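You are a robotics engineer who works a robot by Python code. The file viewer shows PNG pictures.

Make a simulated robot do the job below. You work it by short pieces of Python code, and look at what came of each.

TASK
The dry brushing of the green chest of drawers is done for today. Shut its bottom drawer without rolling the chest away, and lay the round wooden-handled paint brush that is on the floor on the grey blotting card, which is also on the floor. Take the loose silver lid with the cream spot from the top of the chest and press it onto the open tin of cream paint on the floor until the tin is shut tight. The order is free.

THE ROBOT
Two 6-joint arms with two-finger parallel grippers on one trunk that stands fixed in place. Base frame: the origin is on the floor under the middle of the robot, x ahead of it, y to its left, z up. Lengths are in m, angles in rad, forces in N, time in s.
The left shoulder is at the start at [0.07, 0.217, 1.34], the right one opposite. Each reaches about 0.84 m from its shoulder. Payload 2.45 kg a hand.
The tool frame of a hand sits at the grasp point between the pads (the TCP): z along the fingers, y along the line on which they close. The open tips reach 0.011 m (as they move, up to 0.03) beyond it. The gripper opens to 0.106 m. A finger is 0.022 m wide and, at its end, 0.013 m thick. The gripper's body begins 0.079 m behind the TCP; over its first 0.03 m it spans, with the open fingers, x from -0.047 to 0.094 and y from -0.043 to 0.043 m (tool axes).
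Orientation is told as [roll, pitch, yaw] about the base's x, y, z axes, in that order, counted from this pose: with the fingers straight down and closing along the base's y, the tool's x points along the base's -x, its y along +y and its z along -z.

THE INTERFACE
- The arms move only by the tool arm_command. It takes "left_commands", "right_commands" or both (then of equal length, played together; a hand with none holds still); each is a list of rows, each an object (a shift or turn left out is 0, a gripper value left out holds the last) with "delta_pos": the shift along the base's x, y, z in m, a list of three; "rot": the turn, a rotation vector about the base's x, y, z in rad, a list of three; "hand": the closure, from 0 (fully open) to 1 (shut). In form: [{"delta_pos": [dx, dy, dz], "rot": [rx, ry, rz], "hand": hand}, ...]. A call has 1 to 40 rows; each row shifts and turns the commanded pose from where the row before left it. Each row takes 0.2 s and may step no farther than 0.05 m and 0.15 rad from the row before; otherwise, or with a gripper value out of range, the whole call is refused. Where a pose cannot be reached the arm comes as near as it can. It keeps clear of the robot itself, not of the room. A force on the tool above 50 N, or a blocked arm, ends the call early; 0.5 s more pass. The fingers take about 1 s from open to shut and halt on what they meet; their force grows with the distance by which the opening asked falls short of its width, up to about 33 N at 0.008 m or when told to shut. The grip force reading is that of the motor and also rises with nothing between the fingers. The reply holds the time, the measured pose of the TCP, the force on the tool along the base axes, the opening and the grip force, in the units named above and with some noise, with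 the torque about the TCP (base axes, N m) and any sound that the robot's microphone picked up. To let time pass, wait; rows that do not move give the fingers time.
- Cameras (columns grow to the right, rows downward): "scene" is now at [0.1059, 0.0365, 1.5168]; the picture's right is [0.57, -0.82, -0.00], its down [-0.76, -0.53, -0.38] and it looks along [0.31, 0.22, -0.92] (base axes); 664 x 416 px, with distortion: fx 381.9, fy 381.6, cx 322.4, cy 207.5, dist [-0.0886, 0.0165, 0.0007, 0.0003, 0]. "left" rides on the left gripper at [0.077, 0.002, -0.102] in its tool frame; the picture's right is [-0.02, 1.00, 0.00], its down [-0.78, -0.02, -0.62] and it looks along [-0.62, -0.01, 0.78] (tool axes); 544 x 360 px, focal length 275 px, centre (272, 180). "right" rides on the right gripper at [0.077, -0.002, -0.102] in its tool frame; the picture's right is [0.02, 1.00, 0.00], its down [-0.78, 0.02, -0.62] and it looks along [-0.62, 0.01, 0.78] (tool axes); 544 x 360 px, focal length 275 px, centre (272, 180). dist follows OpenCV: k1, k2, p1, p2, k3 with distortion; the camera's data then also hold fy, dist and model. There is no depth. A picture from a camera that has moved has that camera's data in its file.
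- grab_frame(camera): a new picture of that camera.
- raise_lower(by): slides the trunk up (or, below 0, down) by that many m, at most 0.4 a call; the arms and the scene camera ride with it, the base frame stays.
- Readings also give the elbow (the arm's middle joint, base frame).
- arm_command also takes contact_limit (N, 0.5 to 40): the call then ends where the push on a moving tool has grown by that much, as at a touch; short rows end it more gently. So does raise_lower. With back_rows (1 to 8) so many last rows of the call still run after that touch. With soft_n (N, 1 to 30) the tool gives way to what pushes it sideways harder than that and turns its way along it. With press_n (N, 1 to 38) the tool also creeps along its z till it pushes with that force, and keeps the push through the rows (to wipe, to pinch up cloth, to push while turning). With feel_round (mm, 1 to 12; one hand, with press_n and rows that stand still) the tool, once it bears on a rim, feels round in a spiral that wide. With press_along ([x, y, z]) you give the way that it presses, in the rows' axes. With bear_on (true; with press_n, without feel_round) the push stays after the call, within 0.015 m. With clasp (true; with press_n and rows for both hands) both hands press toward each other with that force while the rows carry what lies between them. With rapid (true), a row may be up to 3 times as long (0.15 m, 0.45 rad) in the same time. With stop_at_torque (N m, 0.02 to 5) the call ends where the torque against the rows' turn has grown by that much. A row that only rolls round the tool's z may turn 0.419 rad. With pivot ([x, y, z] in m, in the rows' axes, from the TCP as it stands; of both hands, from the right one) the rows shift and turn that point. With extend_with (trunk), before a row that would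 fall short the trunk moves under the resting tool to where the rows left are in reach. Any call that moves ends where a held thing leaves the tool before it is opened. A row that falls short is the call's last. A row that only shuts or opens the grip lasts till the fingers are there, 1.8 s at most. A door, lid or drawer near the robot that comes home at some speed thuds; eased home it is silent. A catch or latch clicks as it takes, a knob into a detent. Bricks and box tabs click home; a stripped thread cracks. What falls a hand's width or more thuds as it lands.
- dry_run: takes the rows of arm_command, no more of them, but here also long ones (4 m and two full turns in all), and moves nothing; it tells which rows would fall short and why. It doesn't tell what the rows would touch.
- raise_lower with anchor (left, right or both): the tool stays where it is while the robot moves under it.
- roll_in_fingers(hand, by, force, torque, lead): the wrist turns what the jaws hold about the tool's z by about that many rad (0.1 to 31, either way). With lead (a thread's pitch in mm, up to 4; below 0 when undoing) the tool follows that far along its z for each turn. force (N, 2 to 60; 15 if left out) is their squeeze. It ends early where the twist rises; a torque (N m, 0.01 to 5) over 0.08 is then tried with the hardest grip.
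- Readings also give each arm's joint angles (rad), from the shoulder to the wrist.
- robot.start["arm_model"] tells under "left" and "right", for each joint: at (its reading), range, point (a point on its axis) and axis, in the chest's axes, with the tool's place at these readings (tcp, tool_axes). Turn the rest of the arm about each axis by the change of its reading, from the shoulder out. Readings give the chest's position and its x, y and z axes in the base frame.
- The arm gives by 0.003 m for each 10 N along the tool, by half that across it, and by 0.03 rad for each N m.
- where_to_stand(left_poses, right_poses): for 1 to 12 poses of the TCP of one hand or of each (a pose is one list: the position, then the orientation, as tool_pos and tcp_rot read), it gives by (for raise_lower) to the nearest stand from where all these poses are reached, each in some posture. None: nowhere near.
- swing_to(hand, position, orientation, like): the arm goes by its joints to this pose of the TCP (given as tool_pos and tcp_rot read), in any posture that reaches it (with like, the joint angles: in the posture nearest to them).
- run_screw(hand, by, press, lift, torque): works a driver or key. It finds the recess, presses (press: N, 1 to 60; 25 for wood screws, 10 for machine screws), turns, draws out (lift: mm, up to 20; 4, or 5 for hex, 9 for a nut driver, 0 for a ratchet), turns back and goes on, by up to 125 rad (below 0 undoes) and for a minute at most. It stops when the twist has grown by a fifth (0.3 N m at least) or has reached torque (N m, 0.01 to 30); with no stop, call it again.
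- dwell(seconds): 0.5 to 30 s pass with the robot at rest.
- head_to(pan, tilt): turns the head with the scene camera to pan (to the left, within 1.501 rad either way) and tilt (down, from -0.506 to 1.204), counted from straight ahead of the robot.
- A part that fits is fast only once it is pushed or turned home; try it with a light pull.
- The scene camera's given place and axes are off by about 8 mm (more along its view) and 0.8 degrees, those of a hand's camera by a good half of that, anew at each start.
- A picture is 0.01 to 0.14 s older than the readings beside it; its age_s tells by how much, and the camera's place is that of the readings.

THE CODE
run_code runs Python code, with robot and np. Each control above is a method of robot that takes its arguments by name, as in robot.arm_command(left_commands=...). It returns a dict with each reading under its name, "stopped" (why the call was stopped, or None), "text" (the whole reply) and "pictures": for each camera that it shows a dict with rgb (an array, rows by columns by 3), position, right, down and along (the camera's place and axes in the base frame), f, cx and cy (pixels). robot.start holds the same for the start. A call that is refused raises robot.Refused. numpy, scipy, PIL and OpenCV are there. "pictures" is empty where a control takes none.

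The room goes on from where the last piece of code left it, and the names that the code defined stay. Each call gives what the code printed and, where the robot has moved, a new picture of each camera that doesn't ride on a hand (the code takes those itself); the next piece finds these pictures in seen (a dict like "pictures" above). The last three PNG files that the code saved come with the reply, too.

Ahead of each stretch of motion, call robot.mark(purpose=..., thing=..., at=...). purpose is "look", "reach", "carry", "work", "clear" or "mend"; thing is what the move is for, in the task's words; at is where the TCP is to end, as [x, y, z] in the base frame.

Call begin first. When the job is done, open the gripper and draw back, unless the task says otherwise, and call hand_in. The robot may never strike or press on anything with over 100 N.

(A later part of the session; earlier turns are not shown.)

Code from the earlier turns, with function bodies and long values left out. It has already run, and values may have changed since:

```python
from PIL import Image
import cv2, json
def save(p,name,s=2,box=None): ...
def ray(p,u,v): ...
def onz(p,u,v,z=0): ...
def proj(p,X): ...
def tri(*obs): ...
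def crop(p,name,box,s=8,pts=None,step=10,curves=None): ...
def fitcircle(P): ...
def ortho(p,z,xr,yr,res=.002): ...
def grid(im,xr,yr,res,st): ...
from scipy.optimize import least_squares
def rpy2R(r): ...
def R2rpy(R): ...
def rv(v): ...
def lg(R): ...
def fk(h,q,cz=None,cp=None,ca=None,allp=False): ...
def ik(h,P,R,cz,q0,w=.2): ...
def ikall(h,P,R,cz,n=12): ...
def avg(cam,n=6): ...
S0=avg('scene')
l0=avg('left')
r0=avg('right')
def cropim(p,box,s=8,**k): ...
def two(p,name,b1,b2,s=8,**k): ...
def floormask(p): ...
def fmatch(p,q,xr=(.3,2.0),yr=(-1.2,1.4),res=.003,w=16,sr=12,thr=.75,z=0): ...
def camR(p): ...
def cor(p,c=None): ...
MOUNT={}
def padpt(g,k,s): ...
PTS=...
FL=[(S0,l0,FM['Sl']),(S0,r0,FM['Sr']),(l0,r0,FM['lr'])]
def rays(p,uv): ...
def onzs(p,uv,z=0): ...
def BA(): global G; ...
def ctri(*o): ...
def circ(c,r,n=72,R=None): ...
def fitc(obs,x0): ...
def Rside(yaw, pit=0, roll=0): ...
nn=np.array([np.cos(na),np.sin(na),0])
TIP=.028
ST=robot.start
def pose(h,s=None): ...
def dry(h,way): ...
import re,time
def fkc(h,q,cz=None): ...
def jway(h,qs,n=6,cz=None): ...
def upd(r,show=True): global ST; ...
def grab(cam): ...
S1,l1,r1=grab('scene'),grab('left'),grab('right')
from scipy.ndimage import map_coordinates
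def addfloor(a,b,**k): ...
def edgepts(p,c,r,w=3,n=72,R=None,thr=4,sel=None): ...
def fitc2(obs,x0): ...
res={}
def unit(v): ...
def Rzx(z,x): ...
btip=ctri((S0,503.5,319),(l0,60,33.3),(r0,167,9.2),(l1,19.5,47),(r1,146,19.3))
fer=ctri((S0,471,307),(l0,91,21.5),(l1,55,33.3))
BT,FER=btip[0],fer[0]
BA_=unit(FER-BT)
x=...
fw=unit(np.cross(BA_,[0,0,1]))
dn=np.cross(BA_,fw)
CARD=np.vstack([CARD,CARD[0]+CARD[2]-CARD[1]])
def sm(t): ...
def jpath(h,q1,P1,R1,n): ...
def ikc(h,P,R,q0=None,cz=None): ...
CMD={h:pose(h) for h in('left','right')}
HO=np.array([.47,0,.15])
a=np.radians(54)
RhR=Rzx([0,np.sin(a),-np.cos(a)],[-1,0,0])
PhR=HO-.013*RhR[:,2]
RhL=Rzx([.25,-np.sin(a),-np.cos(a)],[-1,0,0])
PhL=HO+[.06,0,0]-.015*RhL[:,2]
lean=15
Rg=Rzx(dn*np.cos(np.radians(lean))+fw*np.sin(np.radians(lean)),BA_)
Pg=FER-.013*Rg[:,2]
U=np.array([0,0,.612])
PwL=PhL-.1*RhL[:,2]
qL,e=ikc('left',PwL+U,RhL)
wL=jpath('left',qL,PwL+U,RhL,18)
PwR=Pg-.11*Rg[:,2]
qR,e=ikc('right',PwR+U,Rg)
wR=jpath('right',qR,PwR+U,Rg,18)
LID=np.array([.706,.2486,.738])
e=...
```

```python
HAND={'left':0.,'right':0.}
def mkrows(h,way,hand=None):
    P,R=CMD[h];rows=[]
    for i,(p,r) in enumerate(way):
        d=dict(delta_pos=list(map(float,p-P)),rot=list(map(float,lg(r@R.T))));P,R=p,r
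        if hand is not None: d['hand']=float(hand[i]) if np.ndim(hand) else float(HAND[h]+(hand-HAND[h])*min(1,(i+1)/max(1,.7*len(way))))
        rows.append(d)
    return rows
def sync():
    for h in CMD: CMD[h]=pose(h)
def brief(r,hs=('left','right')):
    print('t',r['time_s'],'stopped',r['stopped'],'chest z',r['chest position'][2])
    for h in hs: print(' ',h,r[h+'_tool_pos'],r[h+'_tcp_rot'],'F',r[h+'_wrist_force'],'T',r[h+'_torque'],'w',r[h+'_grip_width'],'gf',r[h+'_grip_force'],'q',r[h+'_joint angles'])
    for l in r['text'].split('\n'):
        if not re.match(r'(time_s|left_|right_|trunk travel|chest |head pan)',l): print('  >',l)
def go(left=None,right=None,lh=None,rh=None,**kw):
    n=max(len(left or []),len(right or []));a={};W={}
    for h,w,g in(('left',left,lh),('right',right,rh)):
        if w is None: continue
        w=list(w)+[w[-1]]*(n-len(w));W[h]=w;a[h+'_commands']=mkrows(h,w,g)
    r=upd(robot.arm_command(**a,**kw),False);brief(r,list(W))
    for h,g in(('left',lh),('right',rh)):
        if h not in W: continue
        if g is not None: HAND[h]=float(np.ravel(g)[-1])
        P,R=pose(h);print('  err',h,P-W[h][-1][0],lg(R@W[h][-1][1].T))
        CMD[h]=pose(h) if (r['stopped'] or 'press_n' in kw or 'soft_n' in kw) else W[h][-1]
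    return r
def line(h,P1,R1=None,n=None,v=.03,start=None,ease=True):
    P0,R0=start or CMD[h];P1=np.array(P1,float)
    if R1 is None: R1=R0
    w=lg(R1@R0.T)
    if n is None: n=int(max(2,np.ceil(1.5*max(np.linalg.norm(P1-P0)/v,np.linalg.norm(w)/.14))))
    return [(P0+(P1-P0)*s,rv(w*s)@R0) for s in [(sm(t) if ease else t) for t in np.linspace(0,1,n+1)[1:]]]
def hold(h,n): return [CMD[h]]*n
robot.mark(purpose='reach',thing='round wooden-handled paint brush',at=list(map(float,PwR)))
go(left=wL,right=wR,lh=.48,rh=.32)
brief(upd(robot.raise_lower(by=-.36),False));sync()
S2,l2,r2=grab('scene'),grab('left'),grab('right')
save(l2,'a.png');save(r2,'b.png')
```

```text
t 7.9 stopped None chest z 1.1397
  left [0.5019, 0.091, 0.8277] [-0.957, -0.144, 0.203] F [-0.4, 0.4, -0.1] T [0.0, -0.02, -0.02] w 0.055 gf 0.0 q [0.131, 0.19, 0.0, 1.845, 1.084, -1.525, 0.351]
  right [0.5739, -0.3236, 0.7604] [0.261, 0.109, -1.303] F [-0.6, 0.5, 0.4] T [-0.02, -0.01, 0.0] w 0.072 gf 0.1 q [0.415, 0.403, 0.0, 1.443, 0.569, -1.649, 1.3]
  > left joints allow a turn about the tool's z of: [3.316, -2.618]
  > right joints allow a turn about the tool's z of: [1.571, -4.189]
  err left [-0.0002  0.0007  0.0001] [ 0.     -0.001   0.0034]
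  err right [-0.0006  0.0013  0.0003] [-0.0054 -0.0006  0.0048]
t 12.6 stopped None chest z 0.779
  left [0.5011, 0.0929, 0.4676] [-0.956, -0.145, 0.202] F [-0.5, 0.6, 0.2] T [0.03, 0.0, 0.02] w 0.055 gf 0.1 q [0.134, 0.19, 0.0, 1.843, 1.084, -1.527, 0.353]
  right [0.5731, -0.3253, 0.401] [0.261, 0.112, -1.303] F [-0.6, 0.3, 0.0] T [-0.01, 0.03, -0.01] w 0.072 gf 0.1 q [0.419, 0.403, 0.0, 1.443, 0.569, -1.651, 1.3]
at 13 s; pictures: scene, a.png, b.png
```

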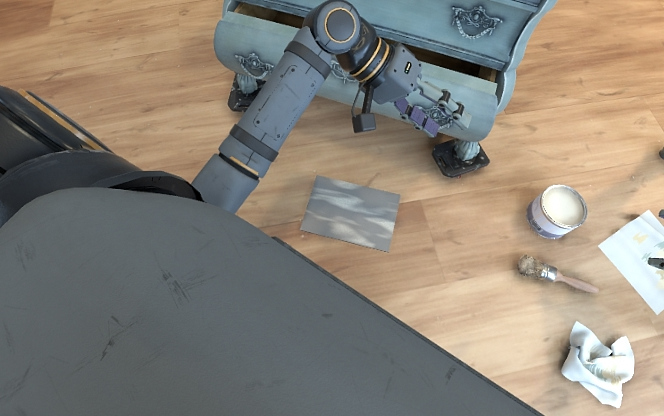

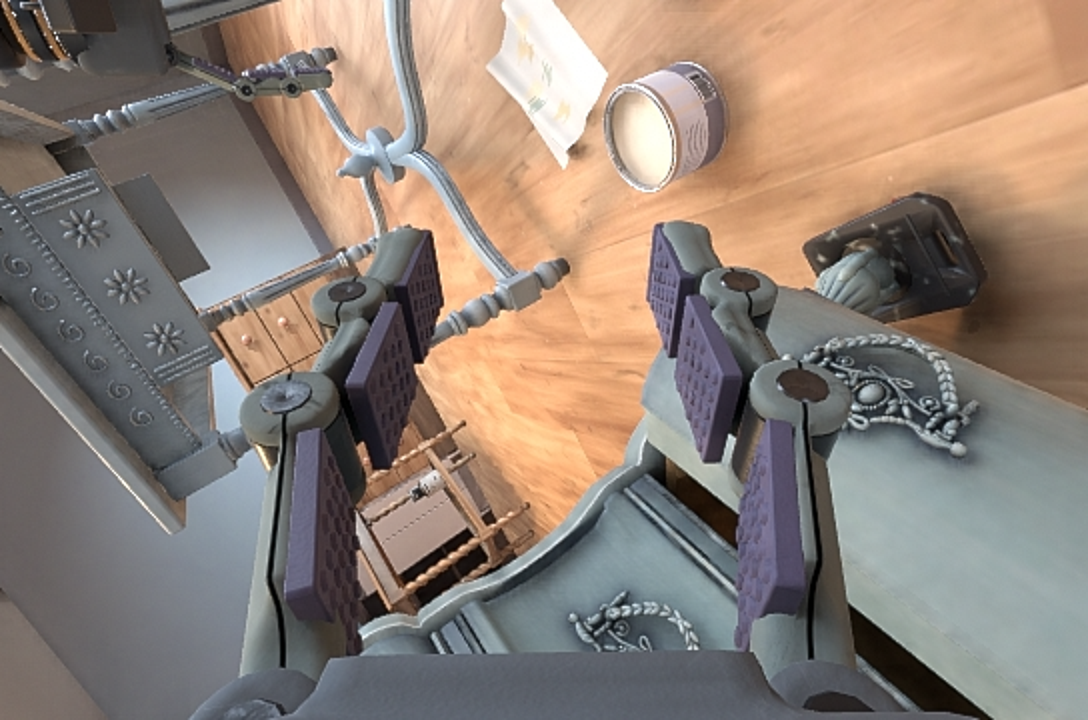

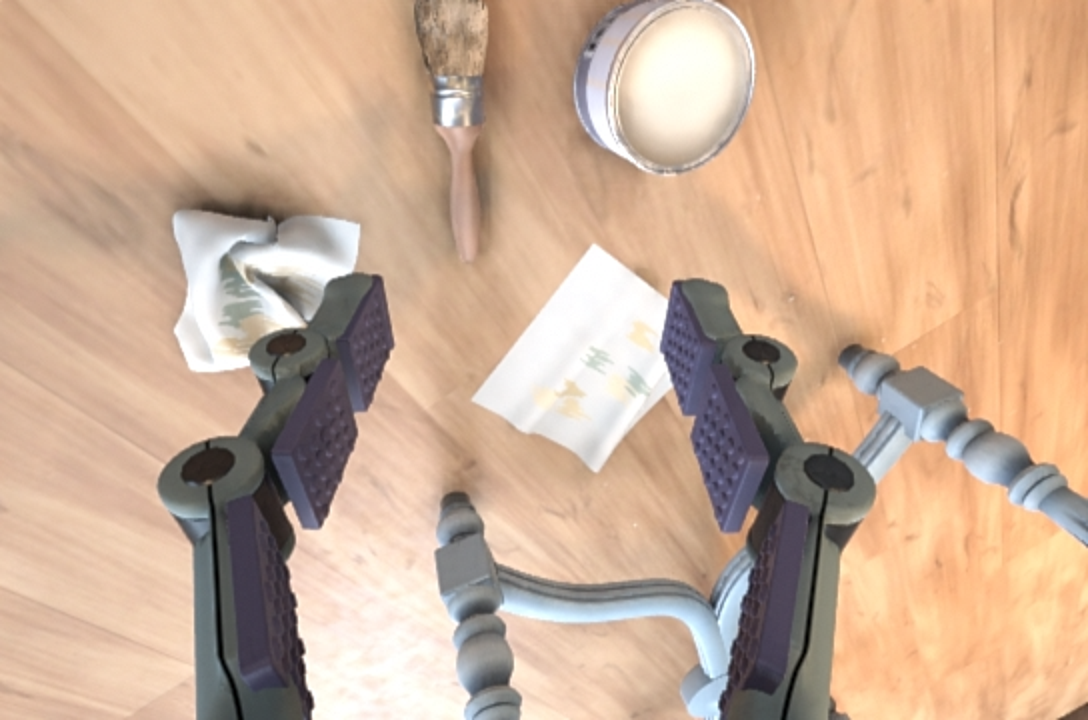

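```python
print(ST['trunk travel left (down, up)'])
brief(upd(robot.raise_lower(by=ST['trunk travel left (down, up)'][0]),False));sync()
print(ST['trunk travel left (down, up)'])
S3,l3,r3=grab('scene'),grab('left'),grab('right')
save(l3,'a.png');save(r3,'b.png')
Image.fromarray(np.hstack([cropim(l2,(285,15,385,115),9),cropim(r2,(282,0,382,100),9)])).save('c.png')
```

```text
[-0.252, 0.688]
t 16.2 stopped None chest z 0.5276
  left [0.5009, 0.0915, 0.2168] [-0.956, -0.145, 0.202] F [-0.5, 0.6, 0.4] T [-0.01, 0.0, -0.01] w 0.055 gf 0.0 q [0.136, 0.19, 0.0, 1.84, 1.084, -1.527, 0.351]
  right [0.573, -0.3244, 0.1498] [0.262, 0.109, -1.303] F [0.4, 0.1, 1.0] T [-0.03, -0.02, -0.03] w 0.072 gf 0.0 q [0.421, 0.403, 0.0, 1.44, 0.567, -1.651, 1.3]
[0.0, 0.94]
at 16 s; pictures: scene, a.png, b.png, c.png
```

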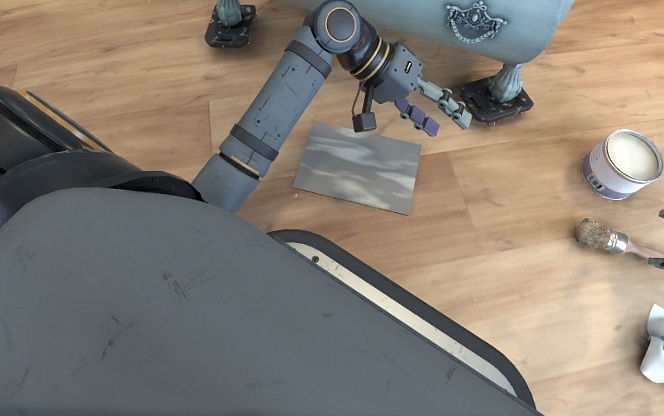

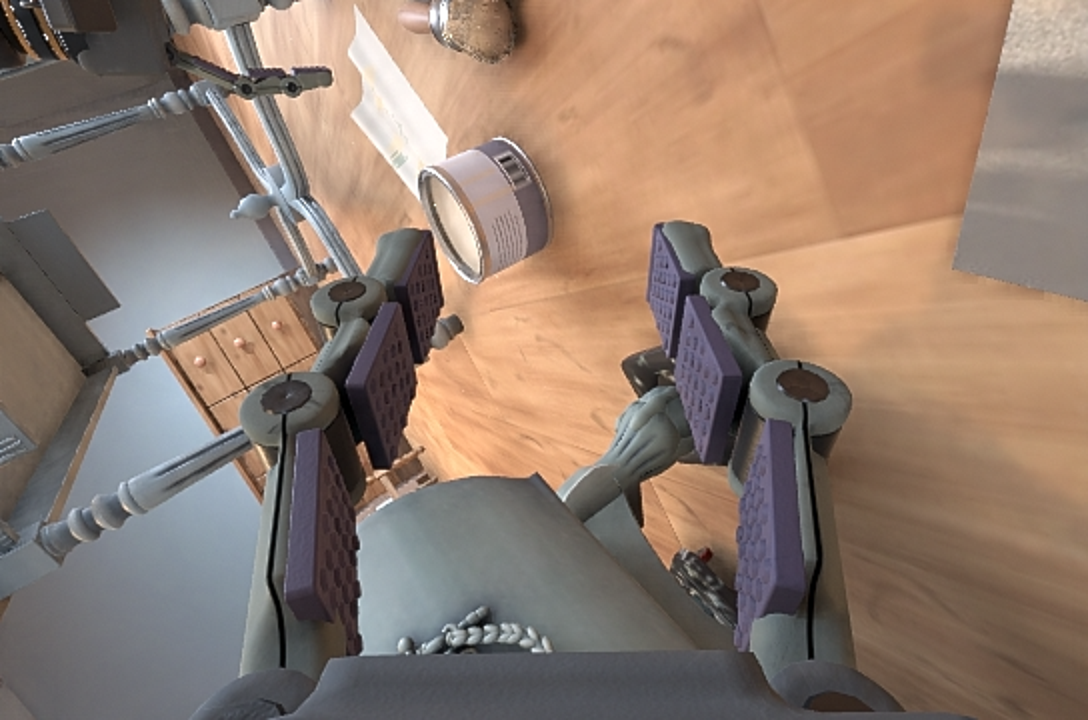

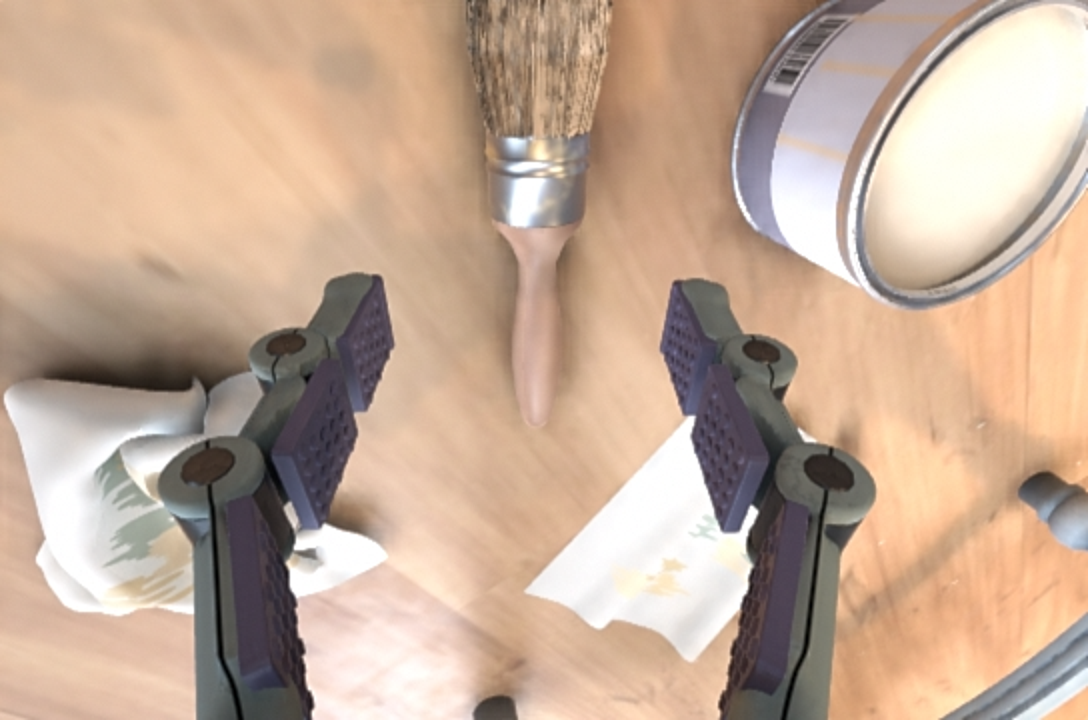

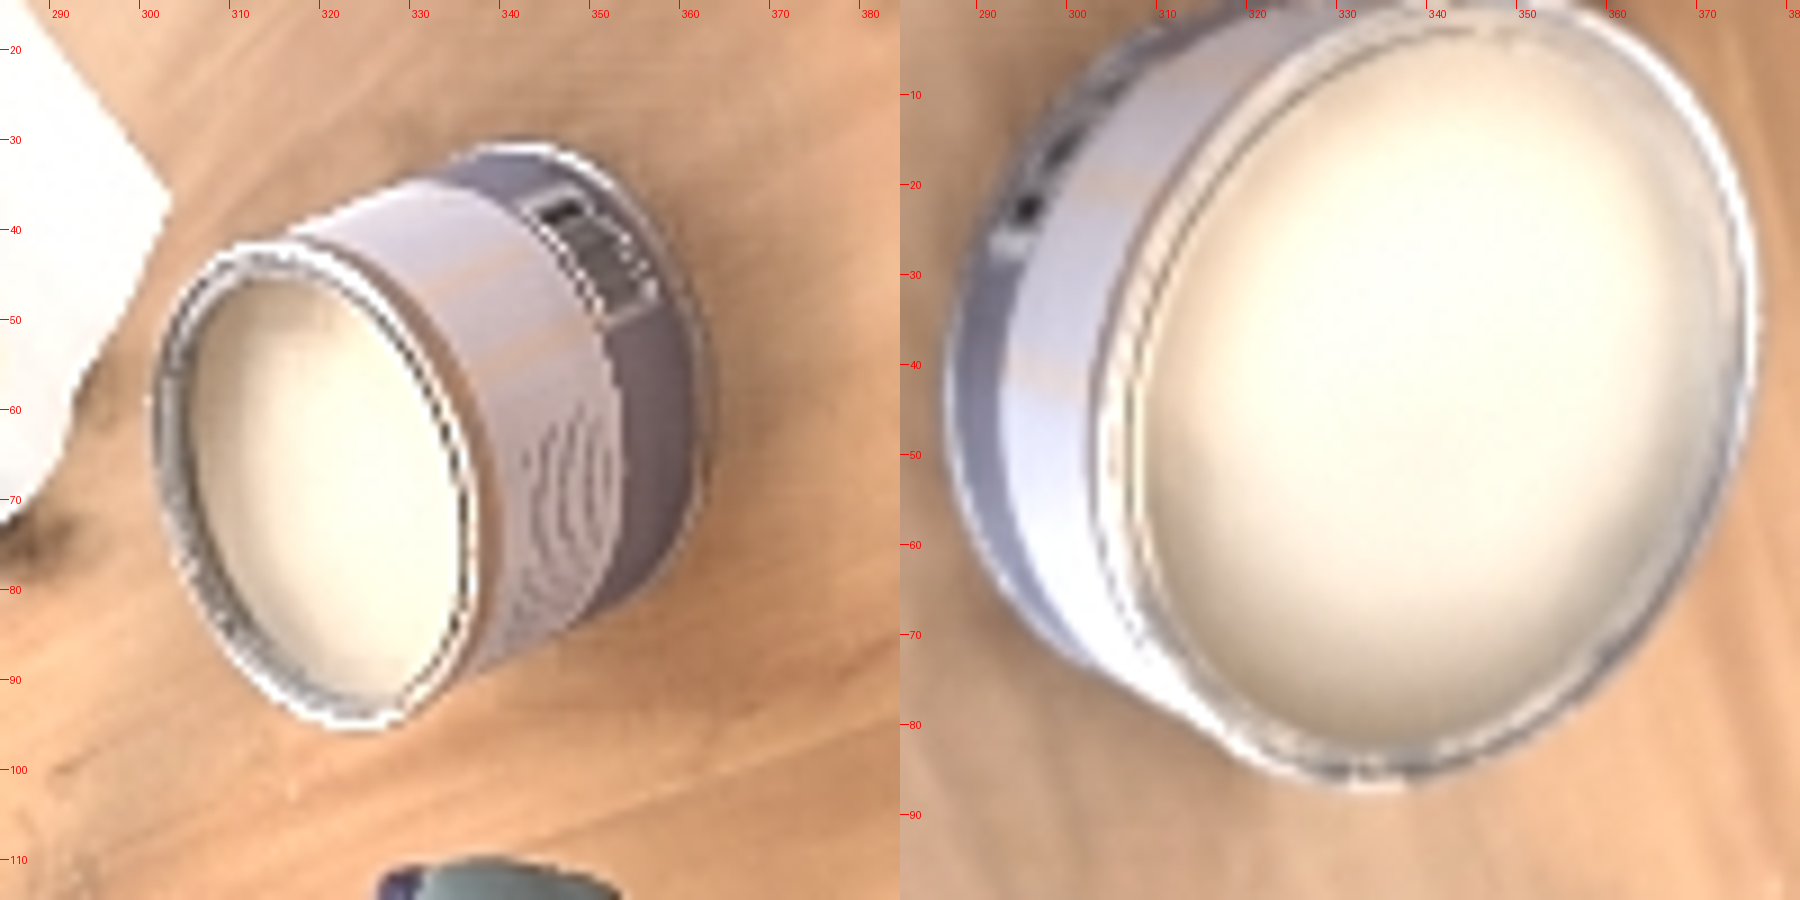

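```python
kw=dict(xr=(.25,1.3),yr=(-.9,.7),res=.002,w=20,sr=8)
for a,b in((S1,S2),(S2,S3),(S2,r2),(r1,r2),(r2,r3),(S2,l2),(l2,l3),(S3,l3),(S3,r3)): addfloor(a,b,**kw)
PTS['btip']=[(S0,503.5,319),(l0,60,33.3),(r1,146,19.3),(r2,234.5,130),(r3,268,212)]
BA()
for h,w,uv in(('left',.055,[(215.5,115.3),(327.3,112)]),('right',.072,[(191,137.7),(336,140.3)])):
    m=cor(MOUNT[h])
    for s,q in zip((-1,1),uv):
        o,d=ray(m,*q);print(h,w,o+d*(s*(w/2-.0004)-o[1])/d[1])
x=np.array([.759,-.2533,.0847,.0606])
for w in(3,2): x,e=fitc2([(p,edgepts(p,x[:3],x[3],w)) for p in(S2,l2,r2,S3,l3,r3)],x)
print('tin',x,e);TINc=x
cs=lambda p:[proj(cor(p),circ(x[:3],x[3])),proj(cor(p),circ([x[0],x[1],0],x[3]))]
crop(r3,'a.png',(355,0,544,165),7,curves=cs(r3))
Image.fromarray(np.hstack([cropim(l3,(195,55,295,155),9,curves=cs(l3)),cropim(S3,(564,112,664,212),9,curves=cs(S3))])).save('b.png')
crop(r3,'c.png',(200,0,340,225),5,pts=proj(cor(r3),np.array([BT,FER])))
print(ctri(*PTS['btip']),ctri((r3,269,88),(r2,229,50),(S3,615,242),(S2,548,272.5)))
```

```text
scene scene 55 [-0.0004  0.0001  0.    ]
scene scene 52 [-0.0008  0.0002  0.    ]
scene right 26 [0.0075 0.0001 0.    ]
right right 32 [0.0054 0.001  0.    ]
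right right 3 [ 0.0004 -0.0034  0.    ]
scene left 13 [ 0.0014 -0.0044  0.    ]
left left 4 [-0.003   0.0024  0.    ]
scene left 25 [-0.0015 -0.0013  0.    ]
scene right 0 None
rms 0.6609973668804001 {'scene': array([ 0.0001,  0.0031,  0.0039,  0.0141, -0.0012,  0.0057]), 'left': array([ 0.0018,  0.0066,  0.0049,  0.0005, -0.002 ,  0.006 ]), 'right': array([ 0.0064, -0.0028,  0.0025, -0.0006,  0.0043,  0.0017])} [[ 0.0107  0.0519  0.0063]
 [ 0.0103  0.053  -0.0194]
 [ 0.0105  0.0531 -0.0261]
 [ 0.0102  0.0536 -0.0509]
 [ 0.0113  0.0644 -0.0229]]
sd [[0.0007 0.0005 0.0004 0.0003 0.0004 0.0005]
 [0.0001 0.0003 0.0003 0.0005 0.0003 0.0005]
 [0.0001 0.0004 0.0003 0.0004 0.0004 0.0005]]
left 0.055 [ 0.0101 -0.0271  0.0233]
left 0.055 [0.0104 0.0271 0.023 ]
right 0.072 [ 0.0098 -0.0356  0.0208]
right 0.072 [0.01   0.0356 0.0204]
tin [ 0.7643 -0.2563  0.082   0.0606] 0.4611899237732079
(array([ 0.6417, -0.4388,  0.0168]), [0.0021, 0.0012, 0.0008, 0.0011, 0.0018]) (array([ 0.6074, -0.3084,  0.0188]), [0.0009, 0.0022, 0.0021, 0.0009])
at 16 s; pictures: a.png, b.png, c.png
```

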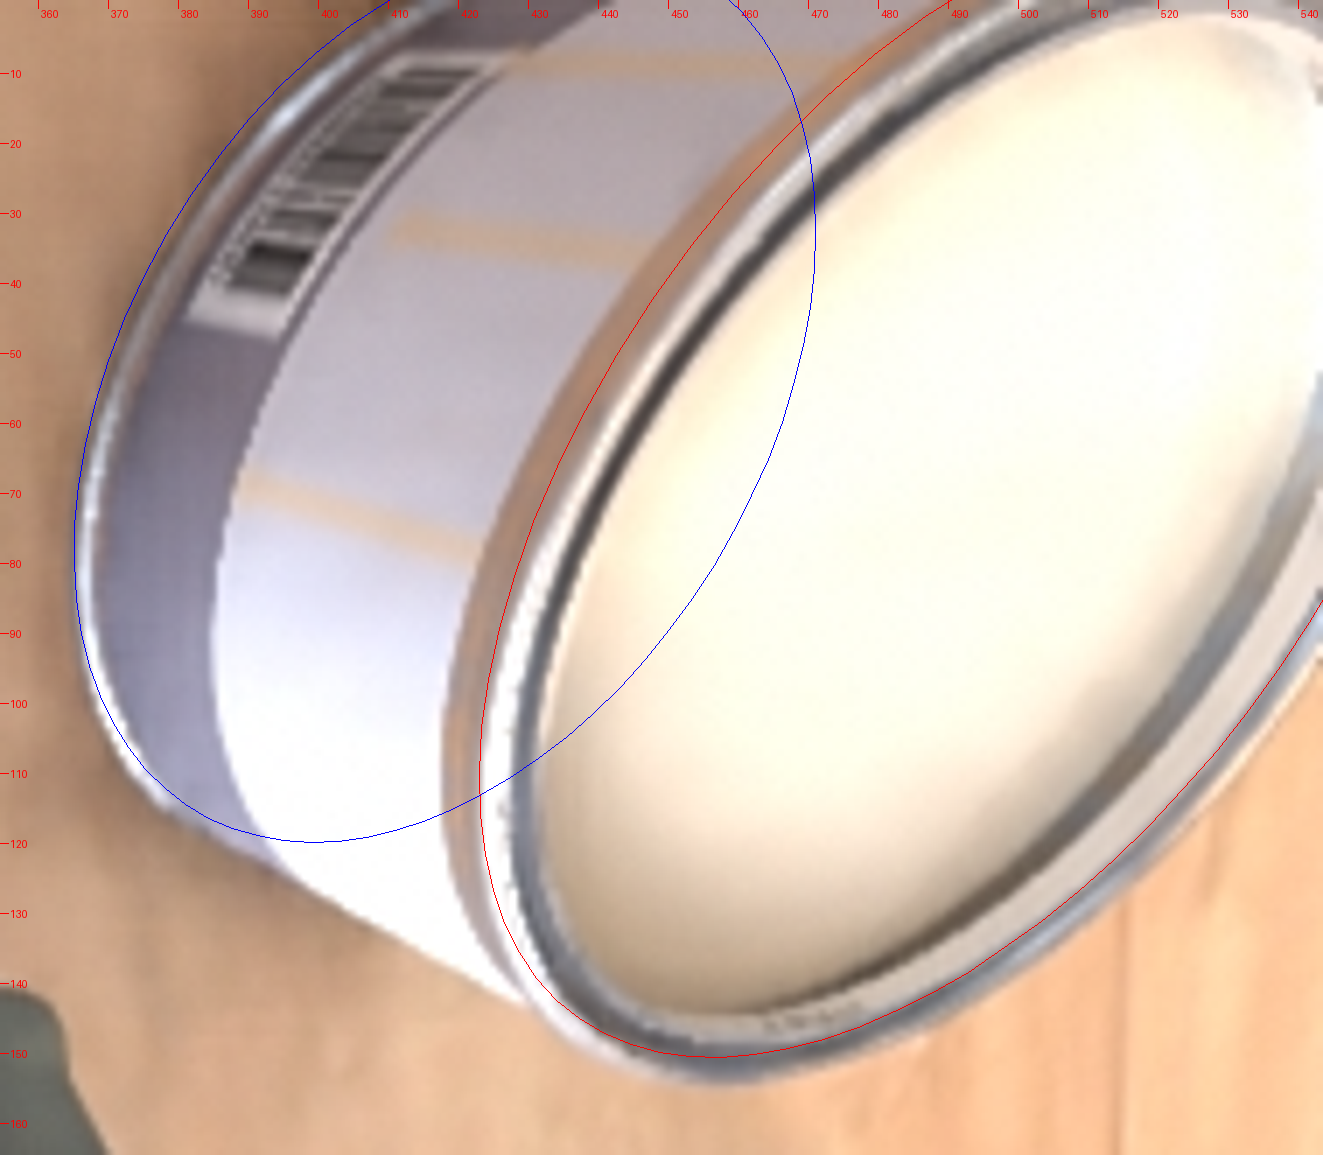

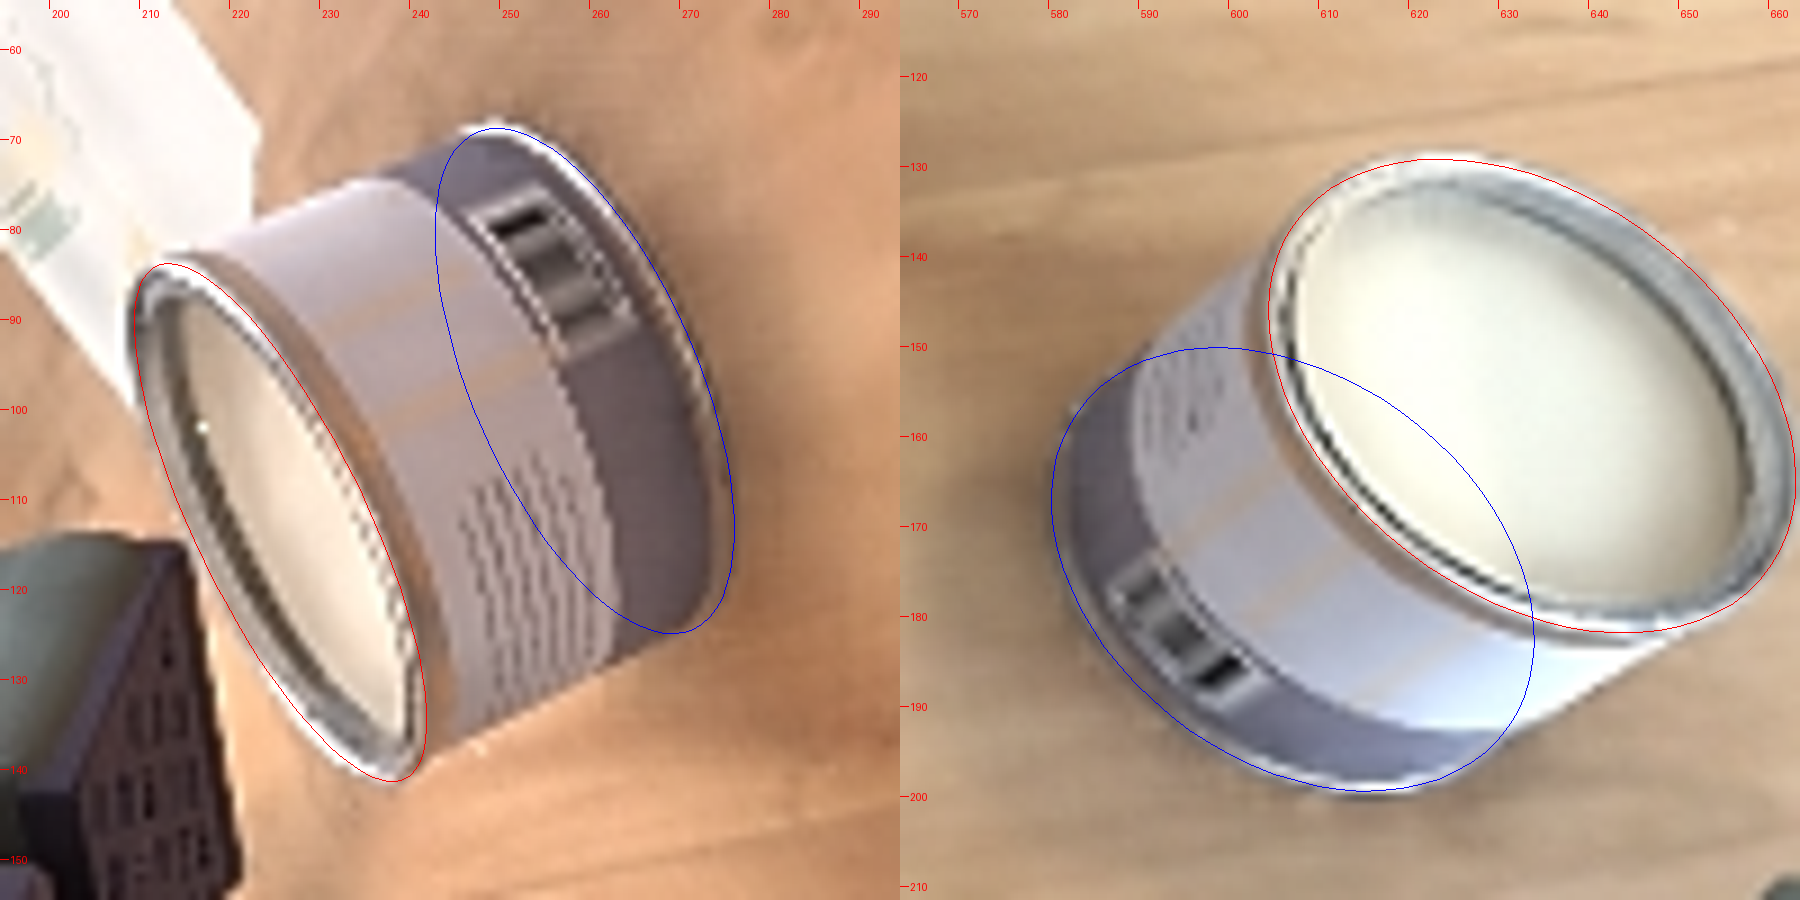

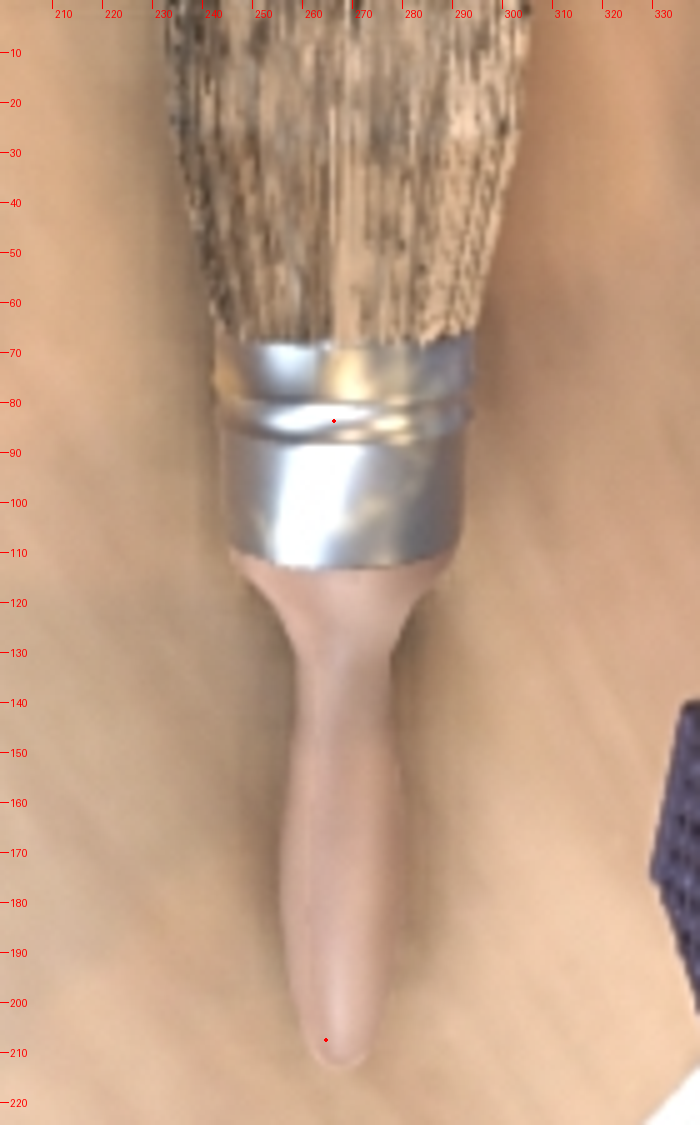

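```python
FER=np.array([.607,-.3085,.0195]);BT=np.array([.6417,-.4388,.017]);BA_=unit(FER-BT)
fw=unit(np.cross(BA_,[0,0,1]));dn=np.cross(BA_,fw);a=np.radians(8)
Rg=Rzx(dn*np.cos(a)+fw*np.sin(a),BA_);Pg=FER-.017*Rg[:,2]
w=line('right',Pg,Rg,n=9);print(dry('right',w))
robot.mark(purpose='reach',thing='round wooden-handled paint brush',at=list(map(float,Pg)))
r=go(right=w)
r4=grab('right')
if not r['stopped'] and abs(r['right_wrist_force'][2])<4:
    r=go(right=hold('right',1),rh=[.8])
r5=grab('right');save(r4,'a.png');save(r5,'b.png')
```

```text
every row is in reach
t 19.3 stopped None chest z 0.5276
  right [0.6028, -0.3105, 0.0345] [0.143, 0.02, -1.313] F [-1.6, 0.3, 0.7] T [-0.02, 0.02, 0.0] w 0.072 gf 0.1 q [0.6, 0.202, 0.0, 0.883, 0.241, -1.368, 1.175]
  > right joints allow a turn about the tool's z of: [1.745, -4.189]
  err right [-0.002  -0.0011 -0.0018] [ 0.0023 -0.0029 -0.0025]
t 20.3 stopped None chest z 0.5276
  right [0.6035, -0.3103, 0.0329] [0.141, 0.022, -1.313] F [0.5, -0.3, 0.5] T [0.0, 0.0, -0.01] w 0.0415 gf 32.8 q [0.606, 0.202, 0.0, 0.874, 0.239, -1.367, 1.175]
  > right joints allow a turn about the tool's z of: [1.745, -4.189]
  err right [-0.0013 -0.0009 -0.0034] [ 0.0037 -0.0004 -0.0025]
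at 20 s; pictures: scene, a.png, b.png
```

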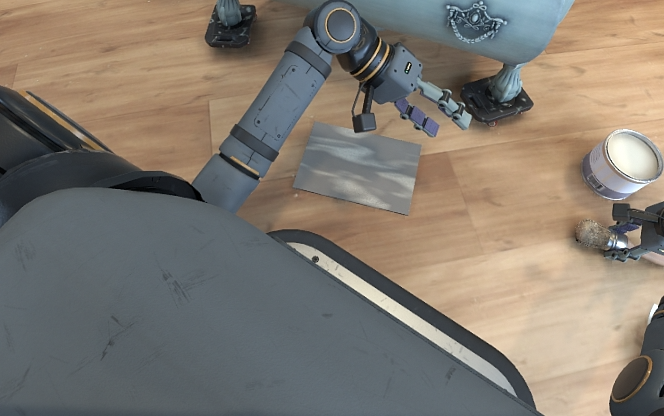

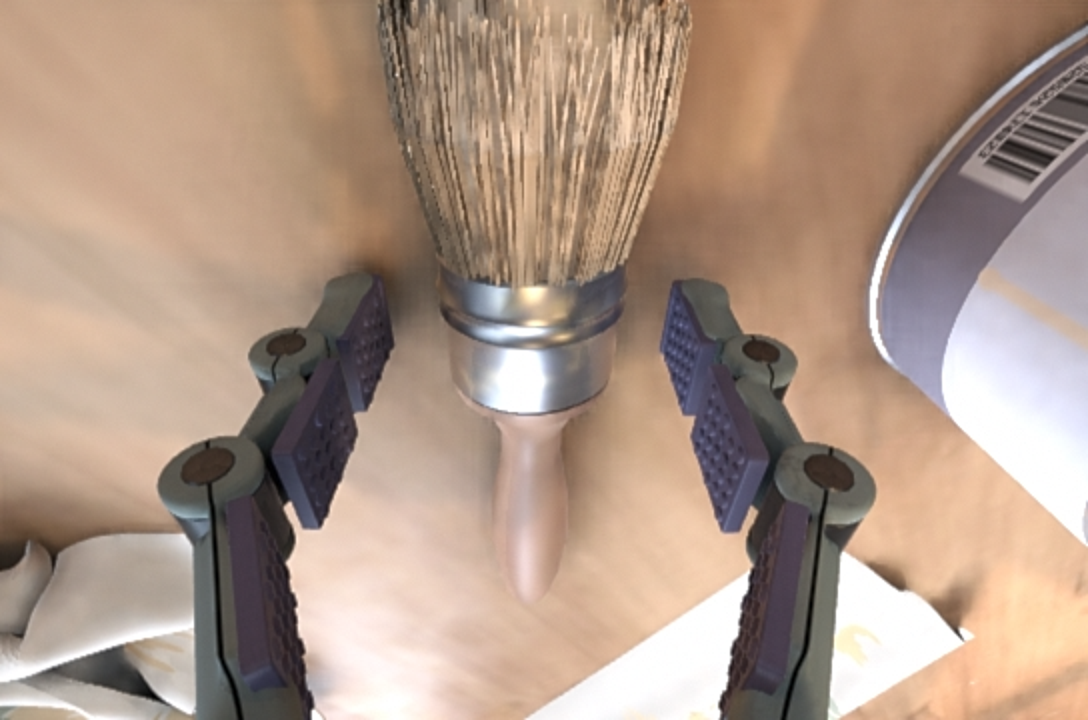

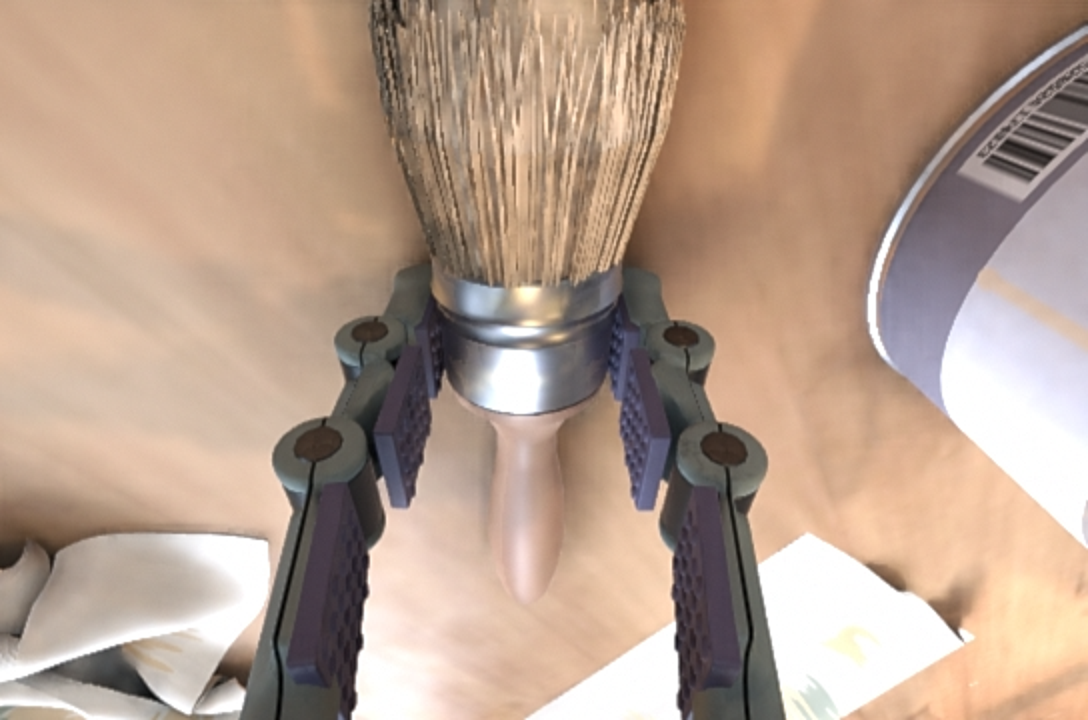

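```python
_go=go
def go(*a,**k):
    r=_go(*a,**k);sync();return r
sync()
from math import comb
def bez(h,ctrl,R1=None,n=20,r0=0.,r1=1.):
    P0,R0=CMD[h];C=np.array([P0]+[np.array(c,float) for c in ctrl]);m=len(C)-1
    w=lg(R1@R0.T) if R1 is not None else np.zeros(3)
    tt=np.linspace(0,1,300);X=sum(comb(m,k)*((1-tt)**(m-k)*tt**k)[:,None]*C[k] for k in range(m+1))
    L=np.r_[0,np.cumsum(np.linalg.norm(np.diff(X,axis=0),axis=1))];L/=L[-1];out=[]
    for t in np.linspace(0,1,n+1)[1:]:
        out.append((np.array([np.interp(sm(t),L,X[:,k]) for k in range(3)]),rv(w*sm(np.clip((t-r0)/(r1-r0),0,1)))@R0))
    return out
P0,R0=CMD['right']
PhR=HO-.011*RhR[:,2]
w=bez('right',[P0+[-.01,0,.13],PhR+[.03,-.14,.01],PhR],RhR,n=22,r0=.15)
t=dry('right',w);print(t)
if t.startswith('every'):
    robot.mark(purpose='carry',thing='round wooden-handled paint brush',at=list(map(float,PhR)))
    go(right=w)
S6,l6,r6=grab('scene'),grab('left'),grab('right')
P,R=pose('right');ax=np.array([P+.011*R[:,2]-s*R[:,0] for s in(-.08,0,.06,.135)])
crop(l6,'a.png',(0,0,544,360),2,pts=proj(cor(l6),ax),step=50);crop(r6,'b.png',(0,0,544,360),2,pts=proj(cor(r6),ax),step=50);crop(S6,'c.png',(380,40,640,260),5,pts=proj(cor(S6),ax),step=20)
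```

```text
right hand would fall short: row 14, 15, 16, 17, 18, 19, 20, 21 (row 14: the arm would meet the robot's body; short by 0.023 m and 0.122 rad; the last pose is in reach with the trunk moved by 0.1 m; with extend_with the robot looks for a place from which the rows are in reach)
at 20 s; pictures: scene, a.png, b.png, c.png
```

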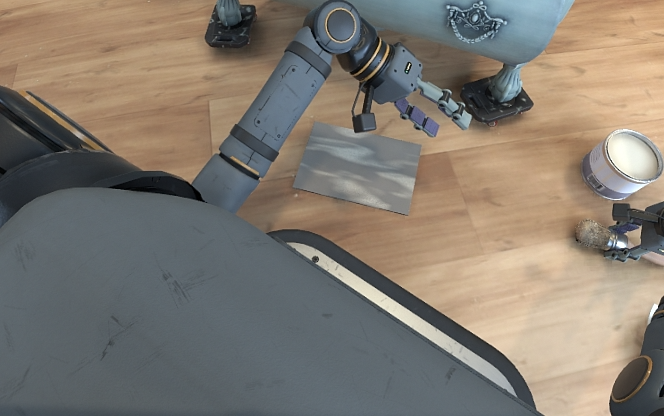

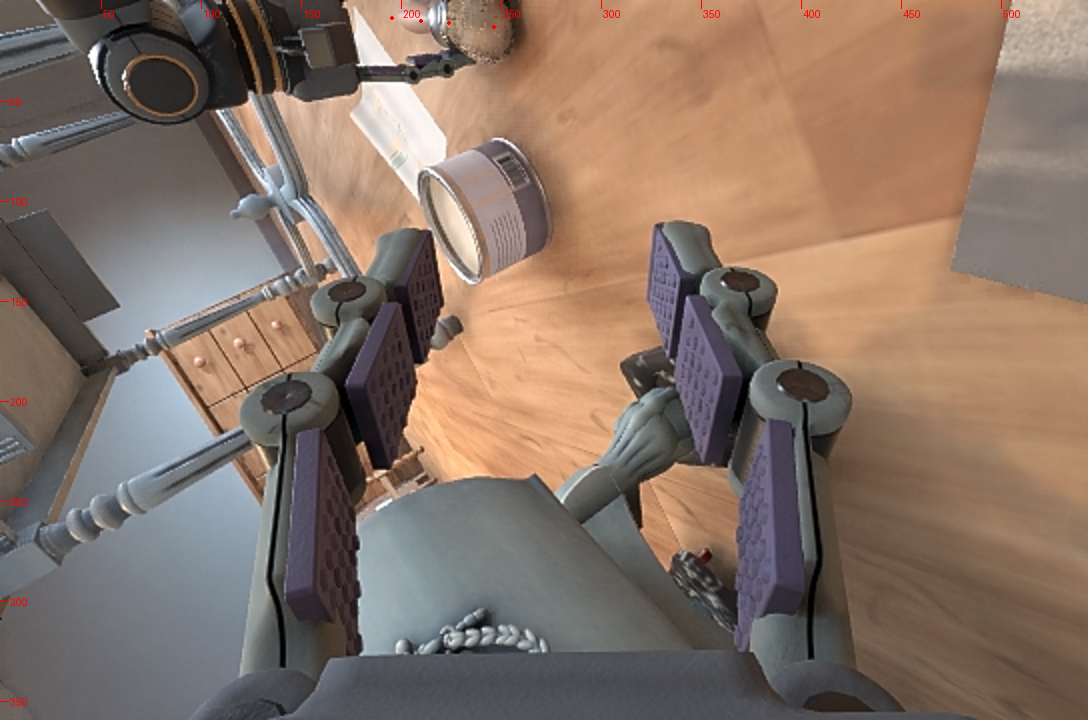

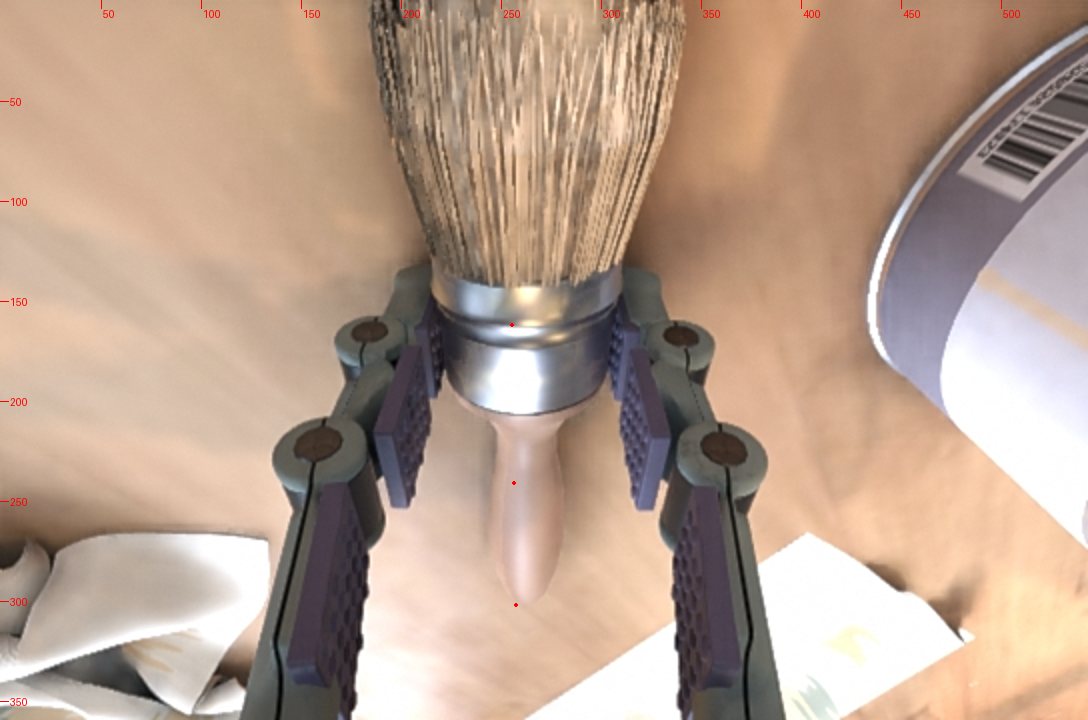

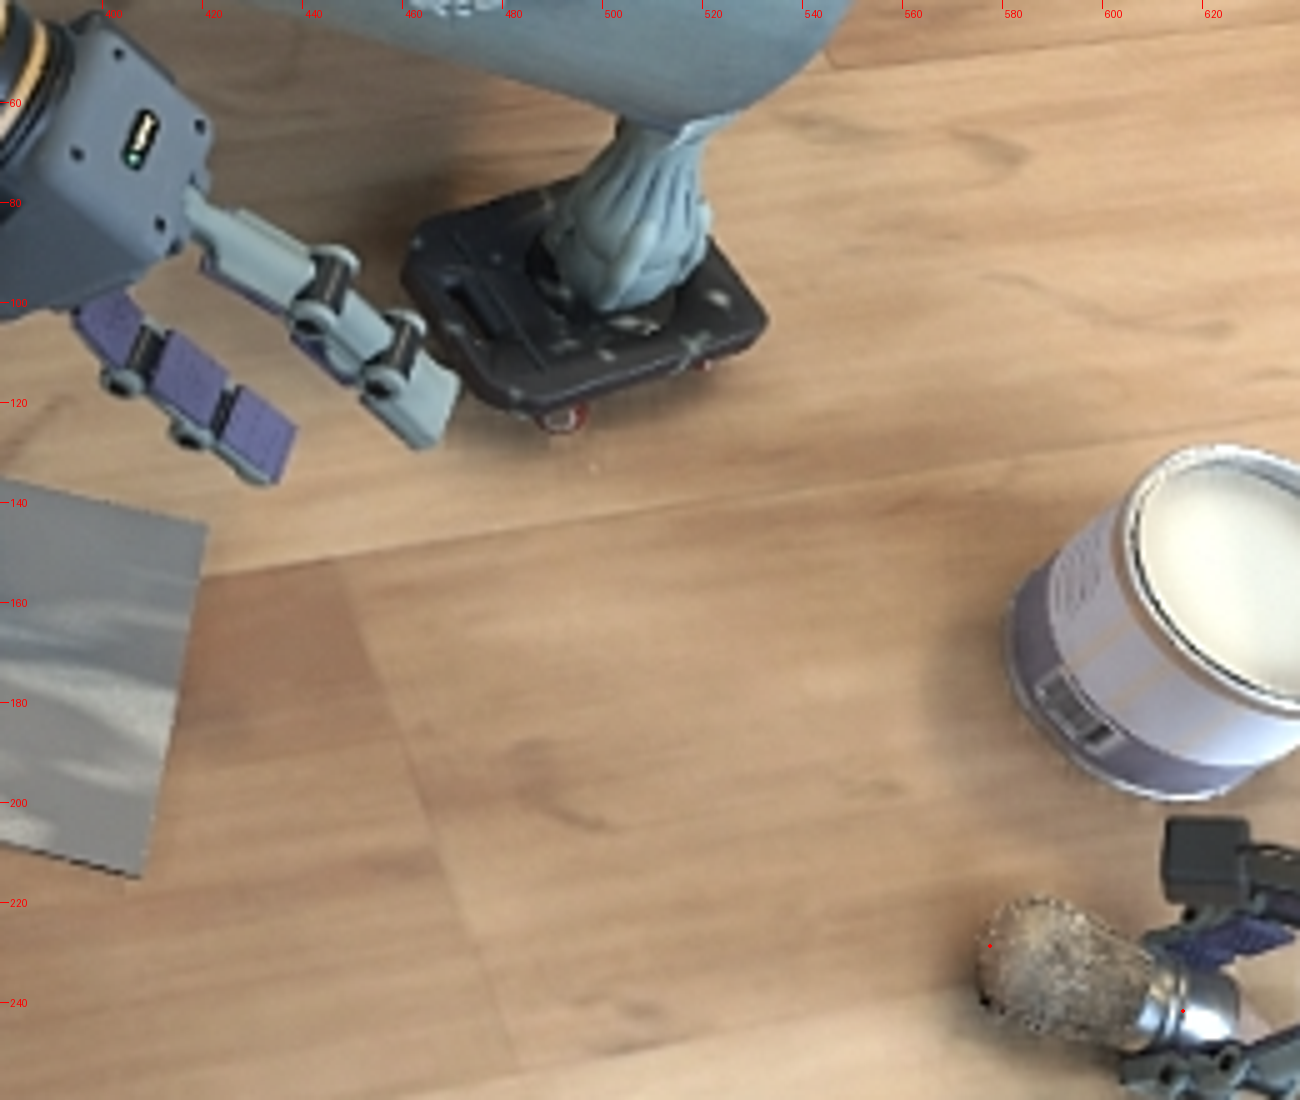

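```python
def mountnow(h,p):
    P,R=pose(h);return R.T@(p['position']-P),R.T@camR(p)
for h,p in(('left',l6),('right',r6)): print(h,*mountnow(h,p))
w=bez('right',[P0+[-.01,0,.13],PhR+[.03,-.14,.01],PhR],RhR,n=24,r0=.1,r1=.8)
t=dry('right',w);print(t)
print(np.array([np.r_[p,p+.011*r[:,2]-.135*r[:,0]] for p,r in w])[::2])
if t.startswith('every'):
    robot.mark(purpose='carry',thing='round wooden-handled paint brush',at=list(map(float,PhR)))
    go(right=w)
S6,l6,r6=grab('scene'),grab('left'),grab('right')
for h,p in(('left',l6),('right',r6)): print(h,*mountnow(h,p))
P,R=pose('right');ax=np.array([P+.011*R[:,2]-s*R[:,0] for s in(-.08,0,.06,.135)])
crop(l6,'a.png',(0,0,544,360),2,pts=proj(cor(l6),ax),step=50);crop(r6,'b.png',(0,0,544,360),2,pts=proj(cor(r6),ax),step=50);crop(S6,'c.png',(380,40,640,260),5,pts=proj(cor(S6),ax),step=20)
```

```text
left [ 0.0789  0.0015 -0.0998] [[-0.0205 -0.7832 -0.6215]
 [ 0.9998 -0.0155 -0.0134]
 [ 0.0009 -0.6216  0.7833]]
right [ 0.076  -0.0006 -0.1033] [[ 0.023  -0.7831 -0.6214]
 [ 0.9997  0.0183  0.0139]
 [ 0.0005 -0.6216  0.7834]]
right hand would fall short: row 17, 18, 19, 20, 21, 22, 23 (row 17: the arm would meet the robot's body; short by 0.01 m and 0.035 rad; the last pose is in reach with the trunk moved by 0.1 m; with extend_with the robot looks for a place from which the rows are in reach)
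[[ 0.6033 -0.3103  0.0349  0.6392 -0.4402  0.021 ]
 [ 0.6017 -0.3093  0.0497  0.6381 -0.439   0.0356]
 [ 0.5962 -0.3032  0.0756  0.6428 -0.4292  0.0576]
 [ 0.5844 -0.2857  0.1054  0.6501 -0.4017  0.0814]
 [ 0.5664 -0.2548  0.1301  0.6552 -0.353   0.1015]
 [ 0.5457 -0.2151  0.1463  0.656  -0.2882  0.1172]
 [ 0.5253 -0.1714  0.1553  0.6507 -0.216   0.1304]
 [ 0.5069 -0.1276  0.1592  0.64   -0.1458  0.1418]
 [ 0.4919 -0.0867  0.1599  0.627  -0.0858  0.1498]
 [ 0.4808 -0.0516  0.159   0.6158 -0.0428  0.1525]
 [ 0.4738 -0.0253  0.1576  0.6088 -0.0164  0.1511]
 [ 0.4704 -0.0108  0.1566  0.6054 -0.0019  0.1501]]
left [ 0.0789  0.0015 -0.0998] [[-0.0205 -0.7832 -0.6215]
 [ 0.9998 -0.0155 -0.0134]
 [ 0.0009 -0.6216  0.7833]]
right [ 0.076  -0.0006 -0.1033] [[ 0.023  -0.7831 -0.6214]
 [ 0.9997  0.0183  0.0139]
 [ 0.0005 -0.6216  0.7834]]
at 20 s; pictures: scene, a.png, b.png, c.png
```

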